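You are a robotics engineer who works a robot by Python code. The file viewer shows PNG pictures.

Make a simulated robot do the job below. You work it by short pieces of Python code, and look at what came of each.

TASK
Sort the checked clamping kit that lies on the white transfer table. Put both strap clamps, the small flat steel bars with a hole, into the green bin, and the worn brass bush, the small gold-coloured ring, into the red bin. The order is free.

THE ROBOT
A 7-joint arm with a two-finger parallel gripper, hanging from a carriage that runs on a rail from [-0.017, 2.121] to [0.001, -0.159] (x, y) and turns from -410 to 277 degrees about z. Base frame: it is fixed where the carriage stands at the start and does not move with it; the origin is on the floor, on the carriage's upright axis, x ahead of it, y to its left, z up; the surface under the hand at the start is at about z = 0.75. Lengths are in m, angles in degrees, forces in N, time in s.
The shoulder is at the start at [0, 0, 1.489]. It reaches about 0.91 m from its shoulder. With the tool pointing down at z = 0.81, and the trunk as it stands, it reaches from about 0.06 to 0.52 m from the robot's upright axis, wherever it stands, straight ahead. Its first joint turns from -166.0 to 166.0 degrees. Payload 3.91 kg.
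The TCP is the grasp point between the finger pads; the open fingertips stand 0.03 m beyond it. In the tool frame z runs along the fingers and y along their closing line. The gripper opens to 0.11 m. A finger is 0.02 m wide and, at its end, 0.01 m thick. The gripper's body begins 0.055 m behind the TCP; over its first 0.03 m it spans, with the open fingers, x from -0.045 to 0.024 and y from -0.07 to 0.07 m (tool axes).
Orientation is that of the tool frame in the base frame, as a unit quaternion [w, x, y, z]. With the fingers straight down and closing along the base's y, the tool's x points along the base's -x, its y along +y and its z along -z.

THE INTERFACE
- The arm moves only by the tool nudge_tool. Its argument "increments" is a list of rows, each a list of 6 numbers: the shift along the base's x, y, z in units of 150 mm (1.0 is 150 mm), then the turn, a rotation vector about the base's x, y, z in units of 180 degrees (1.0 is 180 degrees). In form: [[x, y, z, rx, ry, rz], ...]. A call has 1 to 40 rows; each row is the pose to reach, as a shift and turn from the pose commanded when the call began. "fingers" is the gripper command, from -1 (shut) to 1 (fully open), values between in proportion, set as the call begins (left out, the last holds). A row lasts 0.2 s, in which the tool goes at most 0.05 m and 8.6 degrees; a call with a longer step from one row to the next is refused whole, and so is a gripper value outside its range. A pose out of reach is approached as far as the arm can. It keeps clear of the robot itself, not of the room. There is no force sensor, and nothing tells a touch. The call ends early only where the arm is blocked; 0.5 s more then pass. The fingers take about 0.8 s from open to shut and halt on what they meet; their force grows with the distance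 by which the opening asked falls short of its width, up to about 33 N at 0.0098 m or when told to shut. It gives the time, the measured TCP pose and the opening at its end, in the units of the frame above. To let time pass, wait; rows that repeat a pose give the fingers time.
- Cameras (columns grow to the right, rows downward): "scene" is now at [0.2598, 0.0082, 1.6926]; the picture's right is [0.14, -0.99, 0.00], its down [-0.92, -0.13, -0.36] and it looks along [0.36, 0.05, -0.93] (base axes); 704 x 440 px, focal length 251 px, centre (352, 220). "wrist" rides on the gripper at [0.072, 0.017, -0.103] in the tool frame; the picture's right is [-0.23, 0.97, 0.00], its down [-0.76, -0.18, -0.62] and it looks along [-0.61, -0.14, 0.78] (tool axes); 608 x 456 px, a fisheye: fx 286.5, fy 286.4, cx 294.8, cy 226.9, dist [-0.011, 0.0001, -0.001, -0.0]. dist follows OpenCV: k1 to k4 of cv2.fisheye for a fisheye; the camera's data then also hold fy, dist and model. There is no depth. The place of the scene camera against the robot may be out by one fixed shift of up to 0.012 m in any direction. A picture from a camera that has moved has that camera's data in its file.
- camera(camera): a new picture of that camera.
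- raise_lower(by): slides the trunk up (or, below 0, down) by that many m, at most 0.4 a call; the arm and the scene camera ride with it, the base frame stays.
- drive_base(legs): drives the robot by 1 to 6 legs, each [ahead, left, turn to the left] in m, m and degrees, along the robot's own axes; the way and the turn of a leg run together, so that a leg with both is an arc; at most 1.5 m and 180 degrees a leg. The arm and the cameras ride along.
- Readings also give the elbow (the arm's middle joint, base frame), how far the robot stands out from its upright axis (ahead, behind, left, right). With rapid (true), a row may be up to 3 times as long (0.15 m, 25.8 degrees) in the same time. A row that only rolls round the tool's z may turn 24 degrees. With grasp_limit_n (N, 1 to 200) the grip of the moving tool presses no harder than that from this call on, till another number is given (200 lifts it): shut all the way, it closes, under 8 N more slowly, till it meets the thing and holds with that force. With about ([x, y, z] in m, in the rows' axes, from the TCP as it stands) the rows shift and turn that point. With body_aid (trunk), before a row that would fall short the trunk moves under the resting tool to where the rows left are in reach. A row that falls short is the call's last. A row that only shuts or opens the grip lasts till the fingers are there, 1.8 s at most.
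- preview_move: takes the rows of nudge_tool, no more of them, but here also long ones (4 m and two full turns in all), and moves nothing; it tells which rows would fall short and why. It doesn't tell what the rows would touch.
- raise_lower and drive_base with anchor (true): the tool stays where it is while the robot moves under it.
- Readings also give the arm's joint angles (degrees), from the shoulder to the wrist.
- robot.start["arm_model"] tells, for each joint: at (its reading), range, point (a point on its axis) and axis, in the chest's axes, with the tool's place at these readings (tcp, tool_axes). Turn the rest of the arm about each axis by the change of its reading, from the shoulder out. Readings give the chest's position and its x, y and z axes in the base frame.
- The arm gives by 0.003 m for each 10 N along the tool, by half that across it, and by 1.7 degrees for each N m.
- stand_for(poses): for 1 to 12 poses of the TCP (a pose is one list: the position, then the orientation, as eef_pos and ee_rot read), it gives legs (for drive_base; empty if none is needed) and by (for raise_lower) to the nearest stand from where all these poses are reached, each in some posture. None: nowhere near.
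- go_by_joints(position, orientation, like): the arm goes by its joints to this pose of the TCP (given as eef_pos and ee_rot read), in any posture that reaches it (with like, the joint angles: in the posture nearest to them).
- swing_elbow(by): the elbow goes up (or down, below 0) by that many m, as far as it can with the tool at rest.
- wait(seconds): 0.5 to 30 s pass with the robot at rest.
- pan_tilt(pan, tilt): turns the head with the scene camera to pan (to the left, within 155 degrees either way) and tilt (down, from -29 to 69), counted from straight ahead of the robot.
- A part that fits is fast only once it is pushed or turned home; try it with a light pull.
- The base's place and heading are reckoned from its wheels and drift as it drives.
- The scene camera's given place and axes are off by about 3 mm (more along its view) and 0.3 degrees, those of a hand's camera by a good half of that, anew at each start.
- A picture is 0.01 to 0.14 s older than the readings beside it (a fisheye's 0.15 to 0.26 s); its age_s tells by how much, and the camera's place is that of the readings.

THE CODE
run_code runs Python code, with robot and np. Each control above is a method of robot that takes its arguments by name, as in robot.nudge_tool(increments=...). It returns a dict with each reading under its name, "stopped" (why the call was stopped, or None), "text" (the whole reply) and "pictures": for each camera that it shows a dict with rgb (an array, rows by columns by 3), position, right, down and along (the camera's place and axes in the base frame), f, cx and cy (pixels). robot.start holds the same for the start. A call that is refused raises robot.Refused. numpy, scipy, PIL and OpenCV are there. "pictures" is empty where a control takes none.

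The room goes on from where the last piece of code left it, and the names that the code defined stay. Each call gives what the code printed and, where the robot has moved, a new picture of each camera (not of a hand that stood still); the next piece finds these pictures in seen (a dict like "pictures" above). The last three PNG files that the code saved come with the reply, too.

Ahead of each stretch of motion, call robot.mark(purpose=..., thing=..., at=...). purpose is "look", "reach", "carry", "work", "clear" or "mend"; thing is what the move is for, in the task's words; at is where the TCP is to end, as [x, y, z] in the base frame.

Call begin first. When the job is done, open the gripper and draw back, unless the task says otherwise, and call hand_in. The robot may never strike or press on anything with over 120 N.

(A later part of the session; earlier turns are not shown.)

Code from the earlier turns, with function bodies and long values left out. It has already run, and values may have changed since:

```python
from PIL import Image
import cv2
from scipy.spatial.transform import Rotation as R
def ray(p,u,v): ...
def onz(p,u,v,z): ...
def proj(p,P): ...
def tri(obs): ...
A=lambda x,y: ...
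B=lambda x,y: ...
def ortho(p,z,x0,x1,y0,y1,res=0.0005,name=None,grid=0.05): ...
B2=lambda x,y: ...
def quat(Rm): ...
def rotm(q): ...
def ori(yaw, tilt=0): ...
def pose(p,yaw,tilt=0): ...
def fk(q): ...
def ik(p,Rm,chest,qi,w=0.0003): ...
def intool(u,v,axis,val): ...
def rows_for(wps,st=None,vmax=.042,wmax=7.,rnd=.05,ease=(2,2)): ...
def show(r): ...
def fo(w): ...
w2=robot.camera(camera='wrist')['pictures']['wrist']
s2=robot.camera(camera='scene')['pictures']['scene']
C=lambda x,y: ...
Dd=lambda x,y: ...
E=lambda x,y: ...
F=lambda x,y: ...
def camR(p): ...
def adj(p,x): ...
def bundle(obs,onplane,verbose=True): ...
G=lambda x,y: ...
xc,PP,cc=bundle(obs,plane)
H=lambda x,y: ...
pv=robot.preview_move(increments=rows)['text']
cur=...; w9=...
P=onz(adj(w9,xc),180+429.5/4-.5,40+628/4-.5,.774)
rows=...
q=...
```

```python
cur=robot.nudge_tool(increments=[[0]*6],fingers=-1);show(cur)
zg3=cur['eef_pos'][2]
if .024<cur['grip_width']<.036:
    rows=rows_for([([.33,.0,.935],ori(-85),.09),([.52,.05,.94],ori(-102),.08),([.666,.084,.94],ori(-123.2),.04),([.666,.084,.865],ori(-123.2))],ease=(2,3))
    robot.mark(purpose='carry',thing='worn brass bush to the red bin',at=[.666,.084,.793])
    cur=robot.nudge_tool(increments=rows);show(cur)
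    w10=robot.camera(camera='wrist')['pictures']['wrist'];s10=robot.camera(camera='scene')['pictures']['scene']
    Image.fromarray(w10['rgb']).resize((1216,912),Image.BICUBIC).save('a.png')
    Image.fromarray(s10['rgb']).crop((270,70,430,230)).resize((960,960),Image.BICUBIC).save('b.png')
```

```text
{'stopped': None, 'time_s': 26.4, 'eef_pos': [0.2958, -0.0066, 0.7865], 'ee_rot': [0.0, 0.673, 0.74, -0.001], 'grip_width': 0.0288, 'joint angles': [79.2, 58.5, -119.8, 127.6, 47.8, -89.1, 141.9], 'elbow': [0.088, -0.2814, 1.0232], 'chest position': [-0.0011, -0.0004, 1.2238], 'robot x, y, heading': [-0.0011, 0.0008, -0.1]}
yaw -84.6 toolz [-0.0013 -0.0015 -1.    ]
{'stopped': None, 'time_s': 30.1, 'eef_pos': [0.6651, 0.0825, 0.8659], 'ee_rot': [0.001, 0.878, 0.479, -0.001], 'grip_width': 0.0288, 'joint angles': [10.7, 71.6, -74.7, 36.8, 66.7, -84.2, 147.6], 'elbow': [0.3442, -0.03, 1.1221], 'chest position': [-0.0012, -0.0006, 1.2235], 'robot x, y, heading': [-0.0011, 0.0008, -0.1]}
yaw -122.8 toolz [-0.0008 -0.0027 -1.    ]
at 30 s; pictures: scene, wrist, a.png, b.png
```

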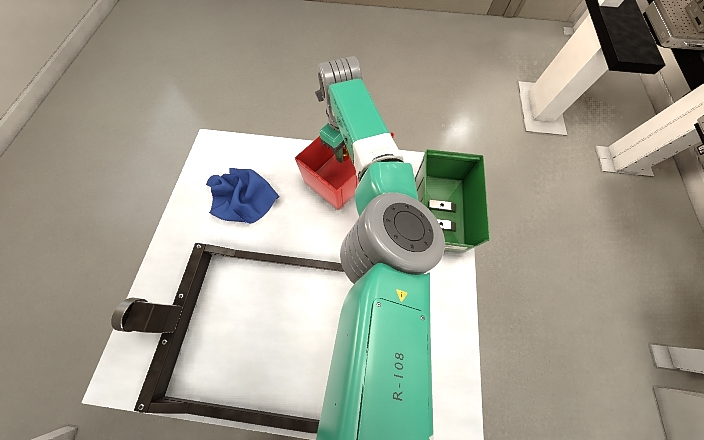

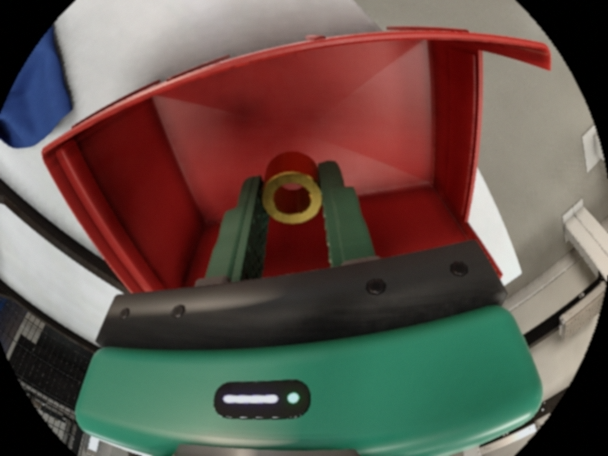

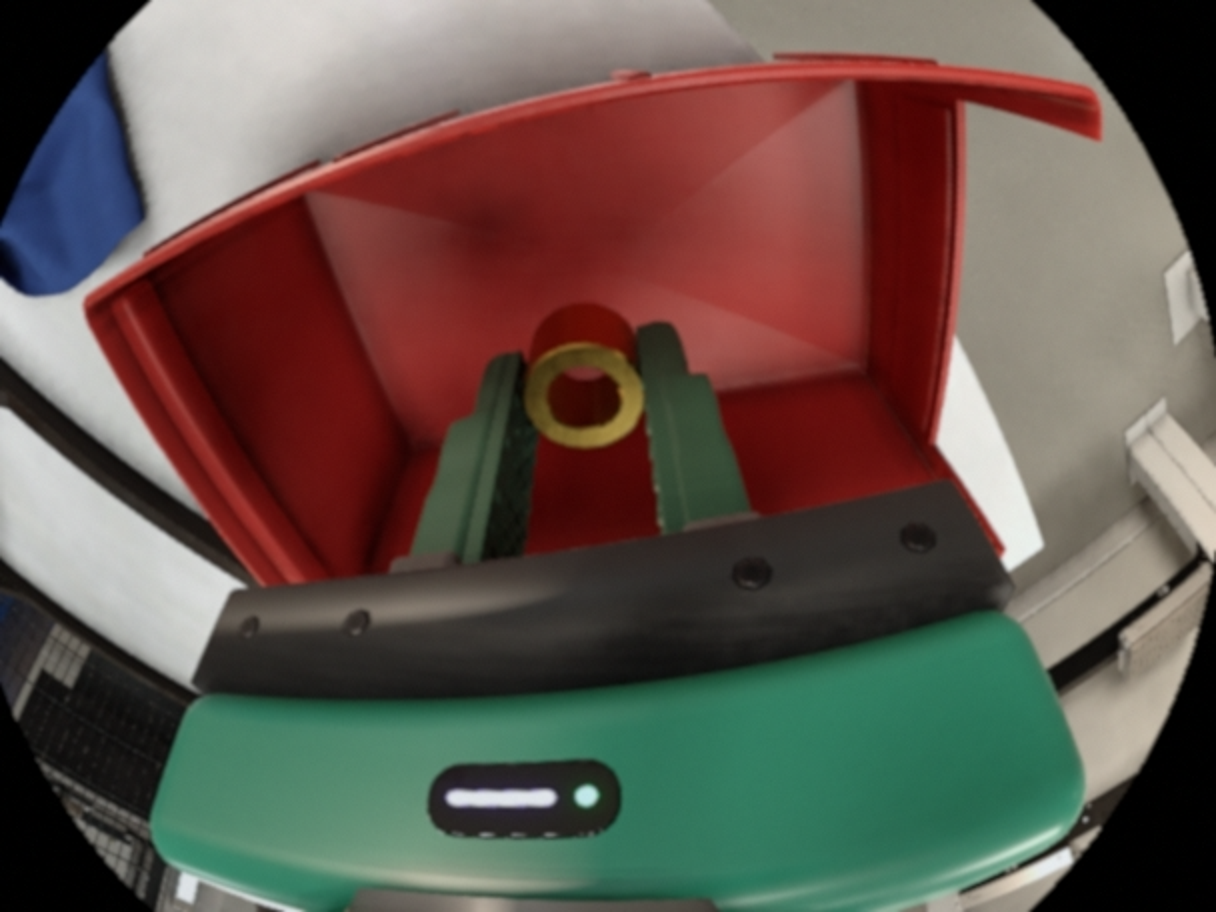

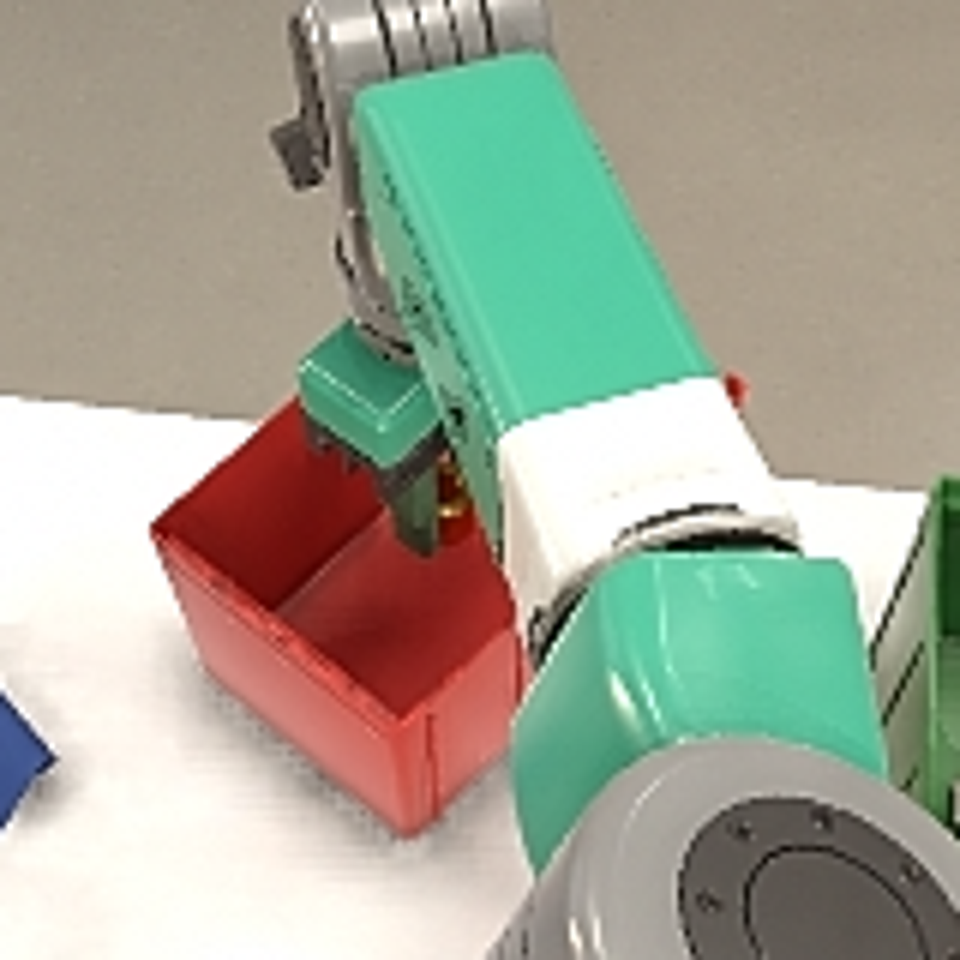

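```python
wc=adj(w10,xc);Rt=rotm(cur['ee_rot'])
for n,uv,z in [('near top corner',(86,303),.871),('far top',(1098,92),.871),('ledge',(245,480),.862),('ledge',(325,572),.862),('floor nl',(305,193),.754),('floor fl',(855,81),.754),('floor fr',(864,370),.754),('floor nr',(412,452),.754)]:
    P=onz(wc,uv[0]/2-.25,uv[1]/2-.25,z);print(n,P,Rt.T@(P-cur['eef_pos']))
print(tri([(wc,43,151.5),(cc(s2),)+E(79,319)[1:],(cc(w2),587,299)]))
print(tri([(wc,549,46),(cc(s2),)+E(375,61)[1:]]))
```

```text
near top corner [0.6125 0.2006 0.871 ] [ 0.0708 -0.1081 -0.0054]
far top [0.8091 0.0705 0.871 ] [ 0.0678  0.1276 -0.0052]
ledge [0.583  0.1386 0.862 ] [ 0.0028 -0.0994  0.0038]
ledge [0.5644 0.1012 0.862 ] [-0.0388 -0.0948  0.0039]
floor nl [0.614  0.1885 0.754 ] [ 0.0618 -0.1005  0.1117]
floor fl [0.795  0.0668 0.754 ] [0.0574 0.1176 0.1118]
floor fr [ 0.7234 -0.0445  0.754 ] [-0.0749  0.1177  0.1122]
floor nr [0.5366 0.0773 0.754 ] [-0.0737 -0.1053  0.112 ]
(array([0.6149, 0.2006, 0.8743]), [0.002, 0.0011, 0.0019])
(array([0.8085, 0.0714, 0.8739]), [0.0014, 0.0014])
at 30 s; pictures: none, as the robot has not moved
```

```python
cur=robot.raise_lower(by=-.074);show(cur)
w11=robot.camera(camera='wrist')['pictures']['wrist']
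Image.fromarray(np.clip(255*(w11['rgb']/255.)**.7,0,255).astype(np.uint8)).resize((1216,912),Image.BICUBIC).save('a.png')
```

```text
{'stopped': None, 'time_s': 31.6, 'eef_pos': [0.666, 0.0829, 0.7921], 'ee_rot': [0.001, 0.878, 0.479, -0.001], 'grip_width': 0.0288, 'joint angles': [10.9, 72.4, -76.3, 37.0, 68.4, -84.0, 147.9], 'elbow': [0.3427, -0.0297, 1.0488], 'chest position': [0.0, 0.0004, 1.1467], 'robot x, y, heading': [-0.0011, 0.0008, -0.1]}
yaw -122.8 toolz [-0.0008 -0.0027 -1.    ]
at 32 s; pictures: scene, wrist, a.png
```

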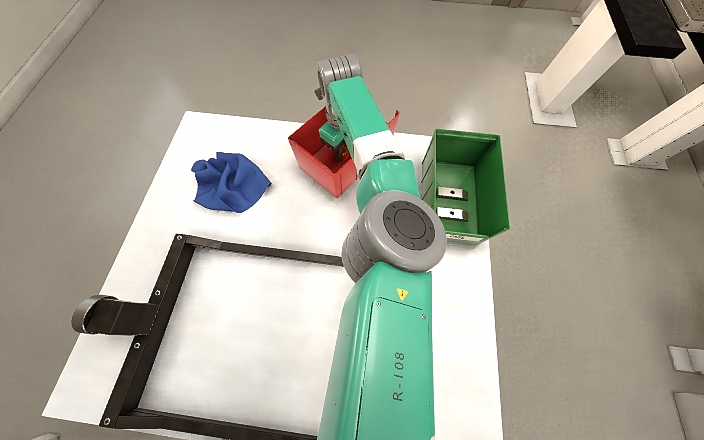

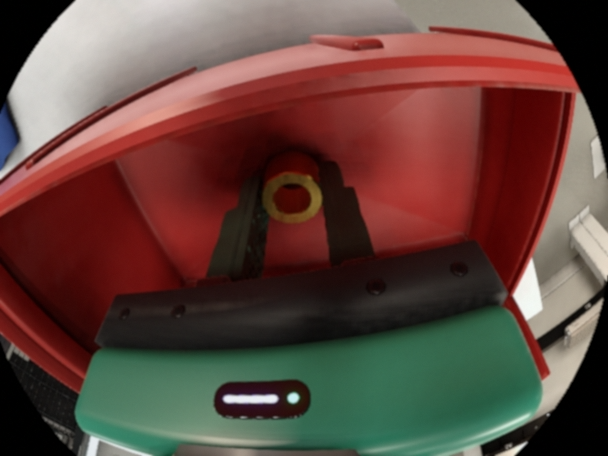

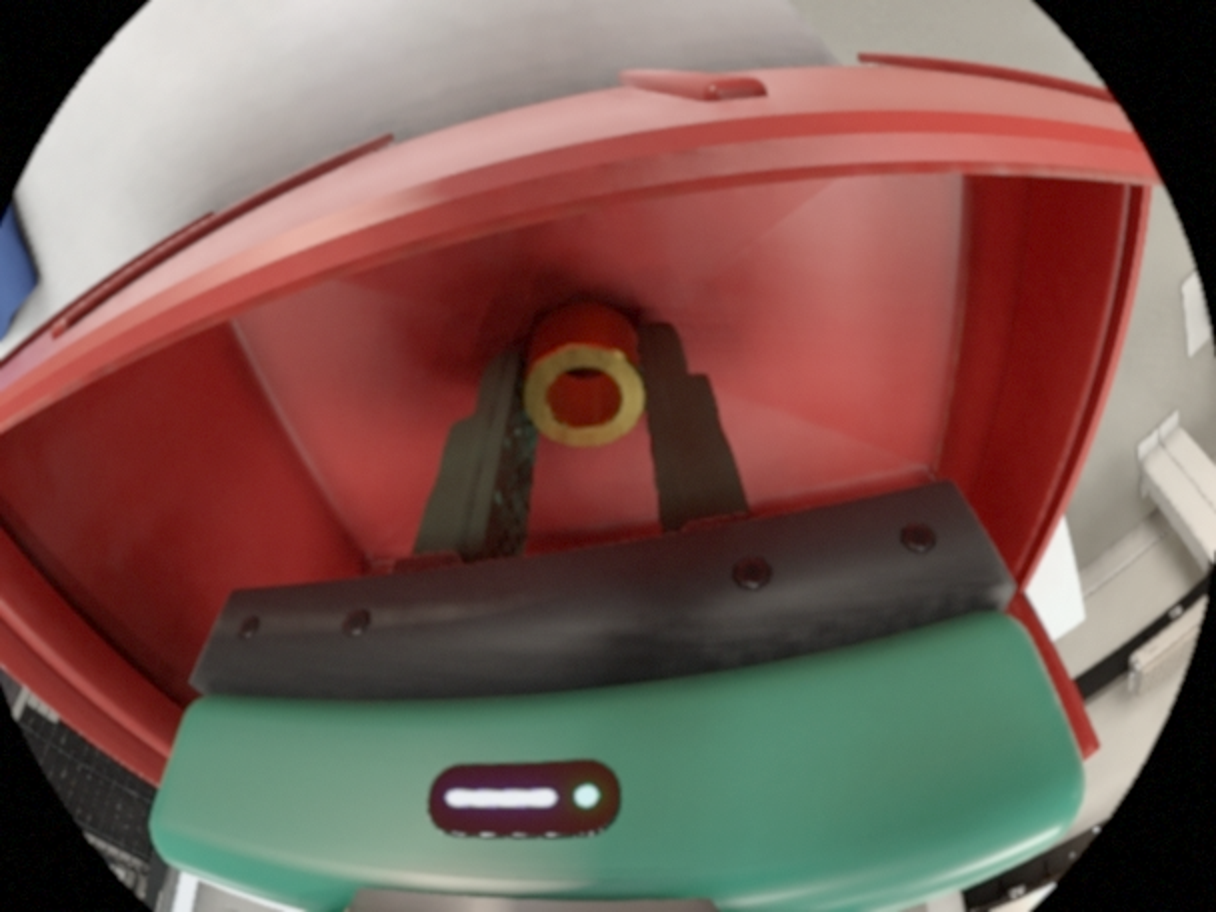

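```python
robot.mark(purpose='clear',thing='worn brass bush',at=[.655,.082,.99])
cur=robot.nudge_tool(increments=[[0]*6],fingers=fo(.06));show(cur)
rows=rows_for([([.666,.083,.92],ori(-122.8),.03),([.645,.08,1.0],ori(-122.8))],ease=(2,2))
pv=robot.preview_move(increments=rows)['text'];print(pv)
if 'every row' in pv and cur['grip_width']>.05:
    cur=robot.nudge_tool(increments=rows,fingers=1);show(cur)
    w12=robot.camera(camera='wrist')['pictures']['wrist'];s12=robot.camera(camera='scene')['pictures']['scene']
    Image.fromarray(w12['rgb']).resize((1216,912),Image.BICUBIC).save('a.png')
    Image.fromarray(s12['rgb']).crop((170,80,530,290)).resize((1440,840),Image.BICUBIC).save('b.png')
    im=np.ascontiguousarray(np.array(Image.fromarray(s12['rgb']).resize((1408,880),Image.BICUBIC)))
    for n in ('g_nr_top','g_fr_top','g_fl_top','r_n_top','r_n_bot','r_l_top','r_r_top','r_f_top'):
        u,v=(proj(adj(s12,xc),PP[n])[0]+.5)*2;cv2.drawMarker(im,(int(u),int(v)),(0,0,255),cv2.MARKER_CROSS,12,1)
    Image.fromarray(im).save('c.png')
```

```text
{'stopped': None, 'time_s': 32.1, 'eef_pos': [0.666, 0.0829, 0.7922], 'ee_rot': [0.001, 0.878, 0.479, -0.001], 'grip_width': 0.0597, 'joint angles': [10.9, 72.3, -76.3, 37.1, 68.4, -84.1, 148.0], 'elbow': [0.3421, -0.0289, 1.05], 'chest position': [0.0001, 0.0004, 1.1467], 'robot x, y, heading': [-0.0011, 0.0008, -0.1]}
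yaw -122.8 toolz [-0.0008 -0.0027 -1.    ]
every row is in reach
{'stopped': None, 'time_s': 34.2, 'eef_pos': [0.644, 0.0799, 1.0015], 'ee_rot': [0.002, 0.879, 0.477, 0.001], 'grip_width': 0.1099, 'joint angles': [19.1, 85.1, -69.6, 57.0, 74.2, -104.0, 157.9], 'elbow': [0.3467, -0.0824, 1.1326], 'chest position': [0.0011, 0.0001, 1.1492], 'robot x, y, heading': [-0.0011, 0.0008, -0.1]}
yaw -123.0 toolz [ 0.0037 -0.0026 -1.    ]
at 34 s; pictures: scene, wrist, a.png, b.png, c.png
```

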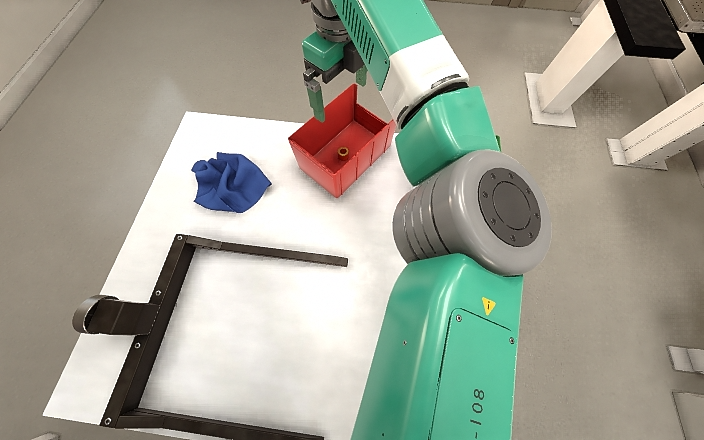

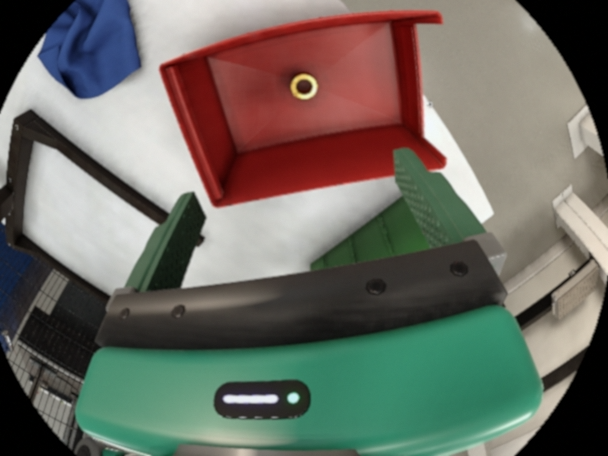

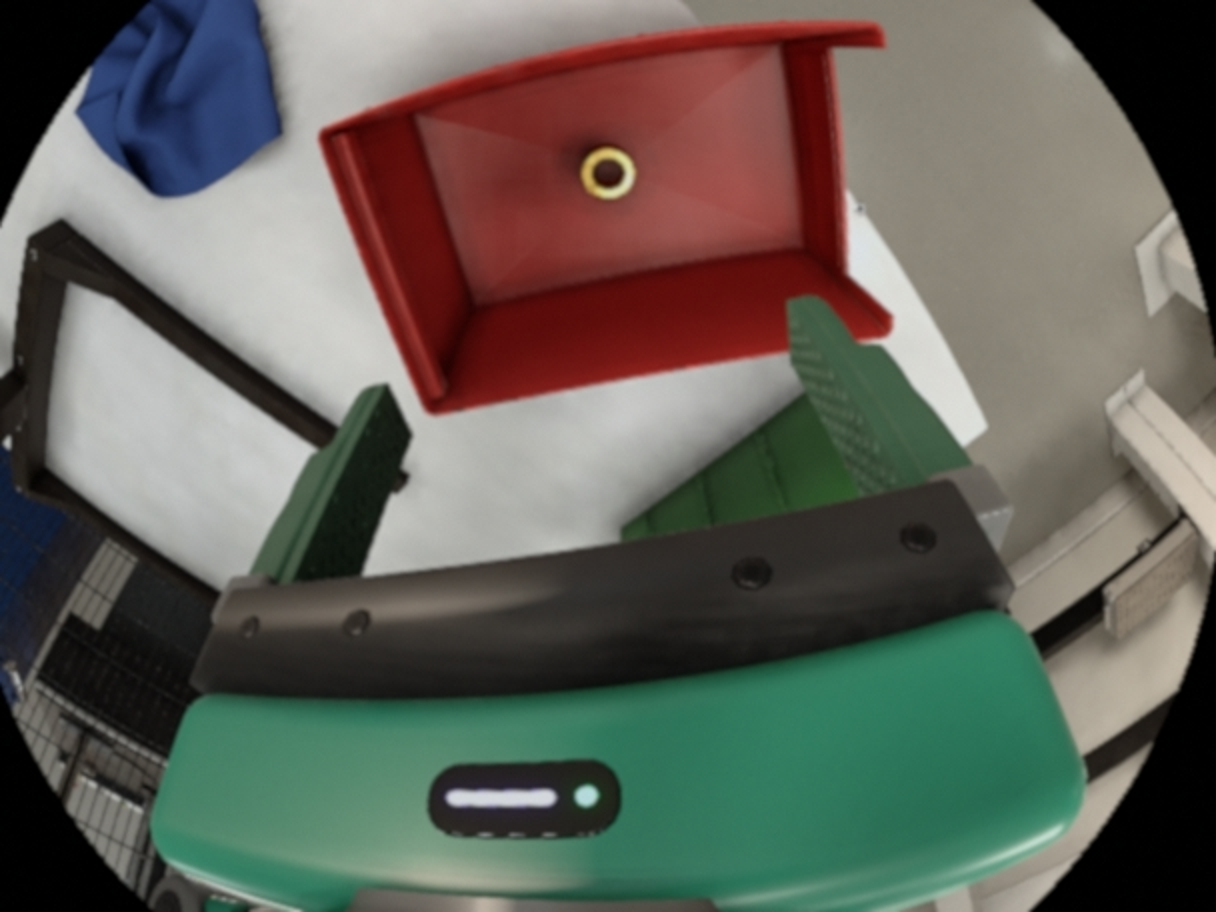

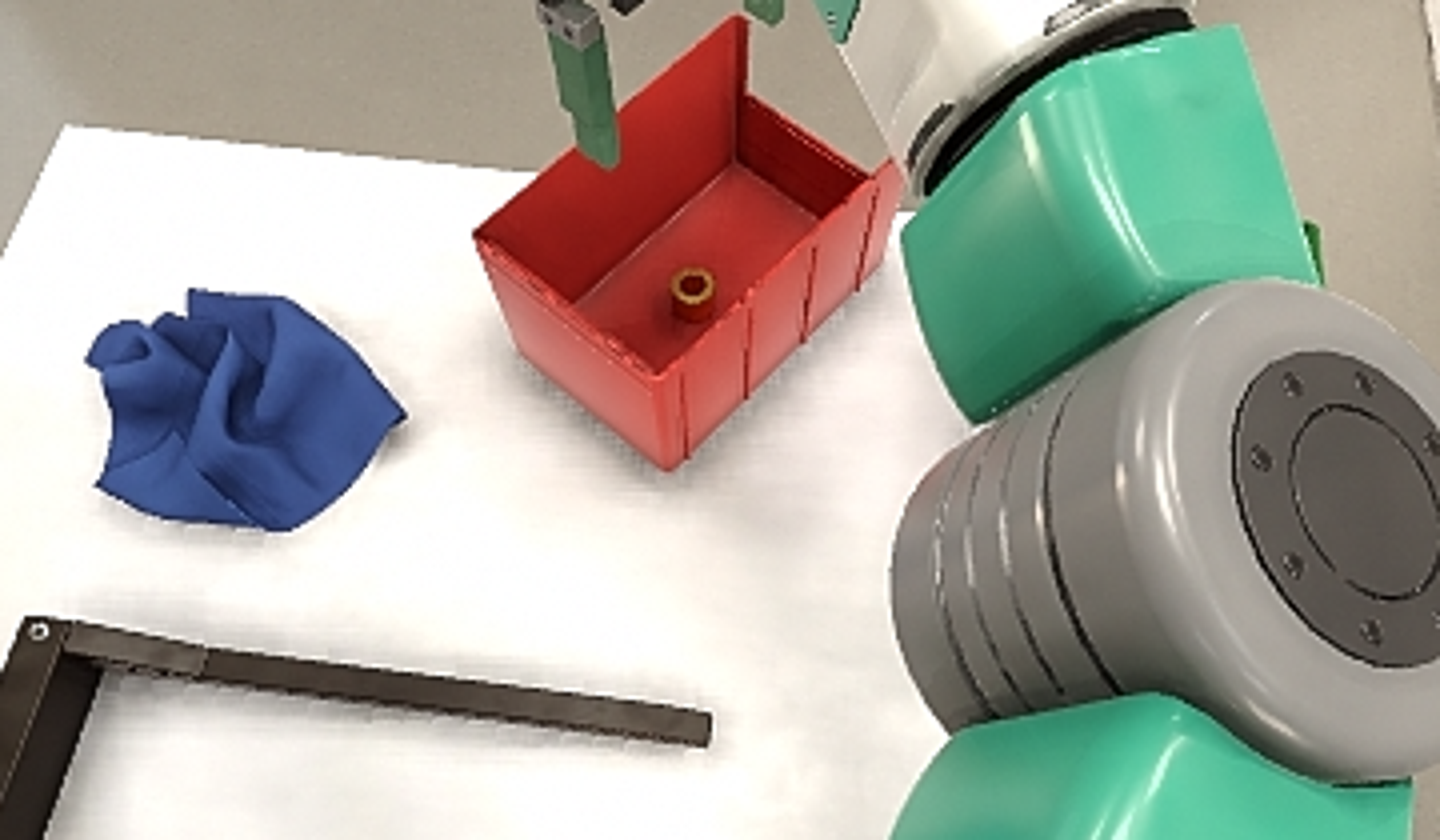

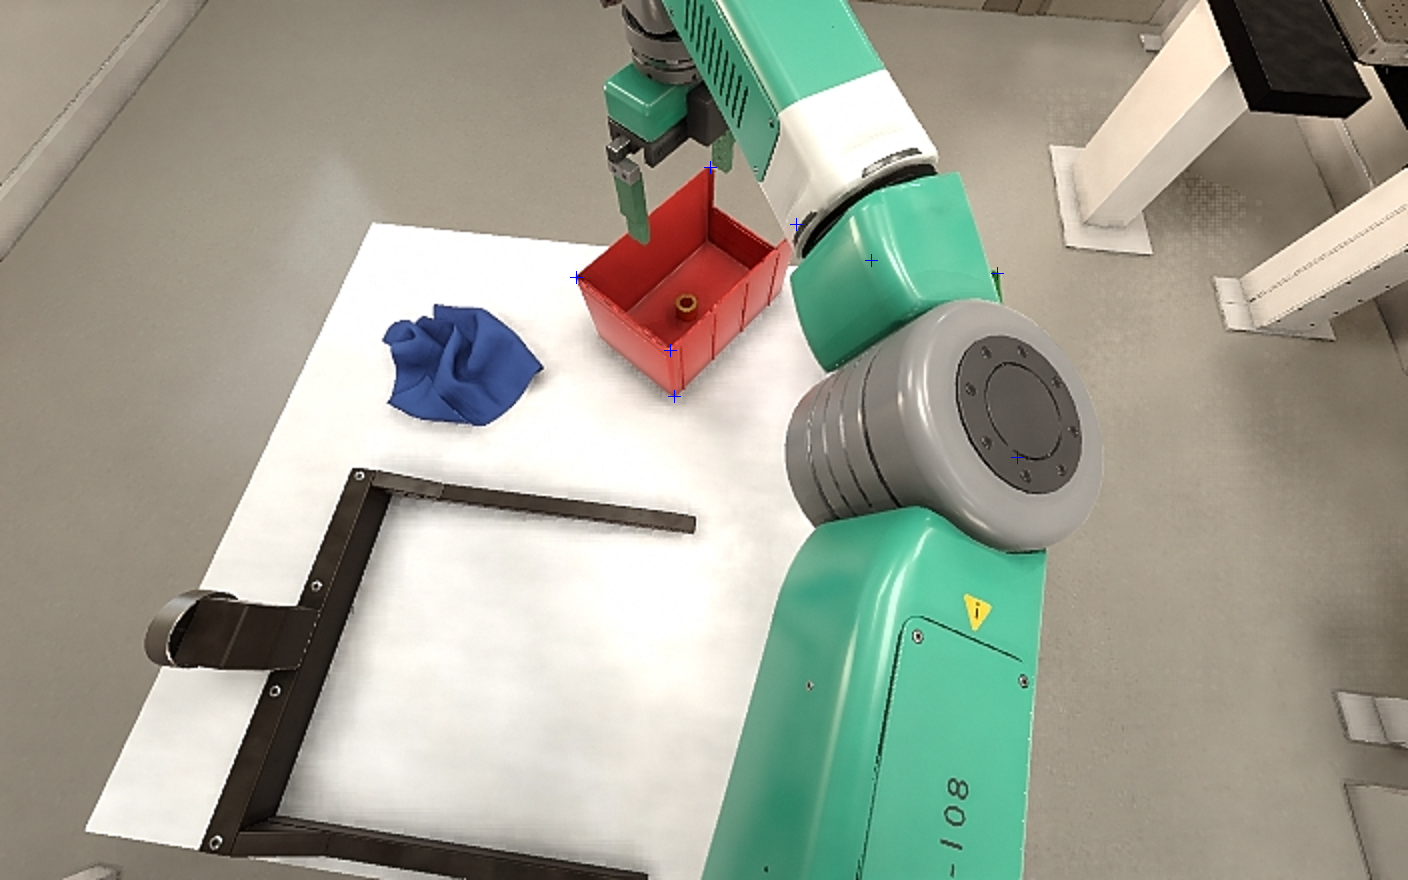

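Request:
hand_in()

```text
Handed in.
```

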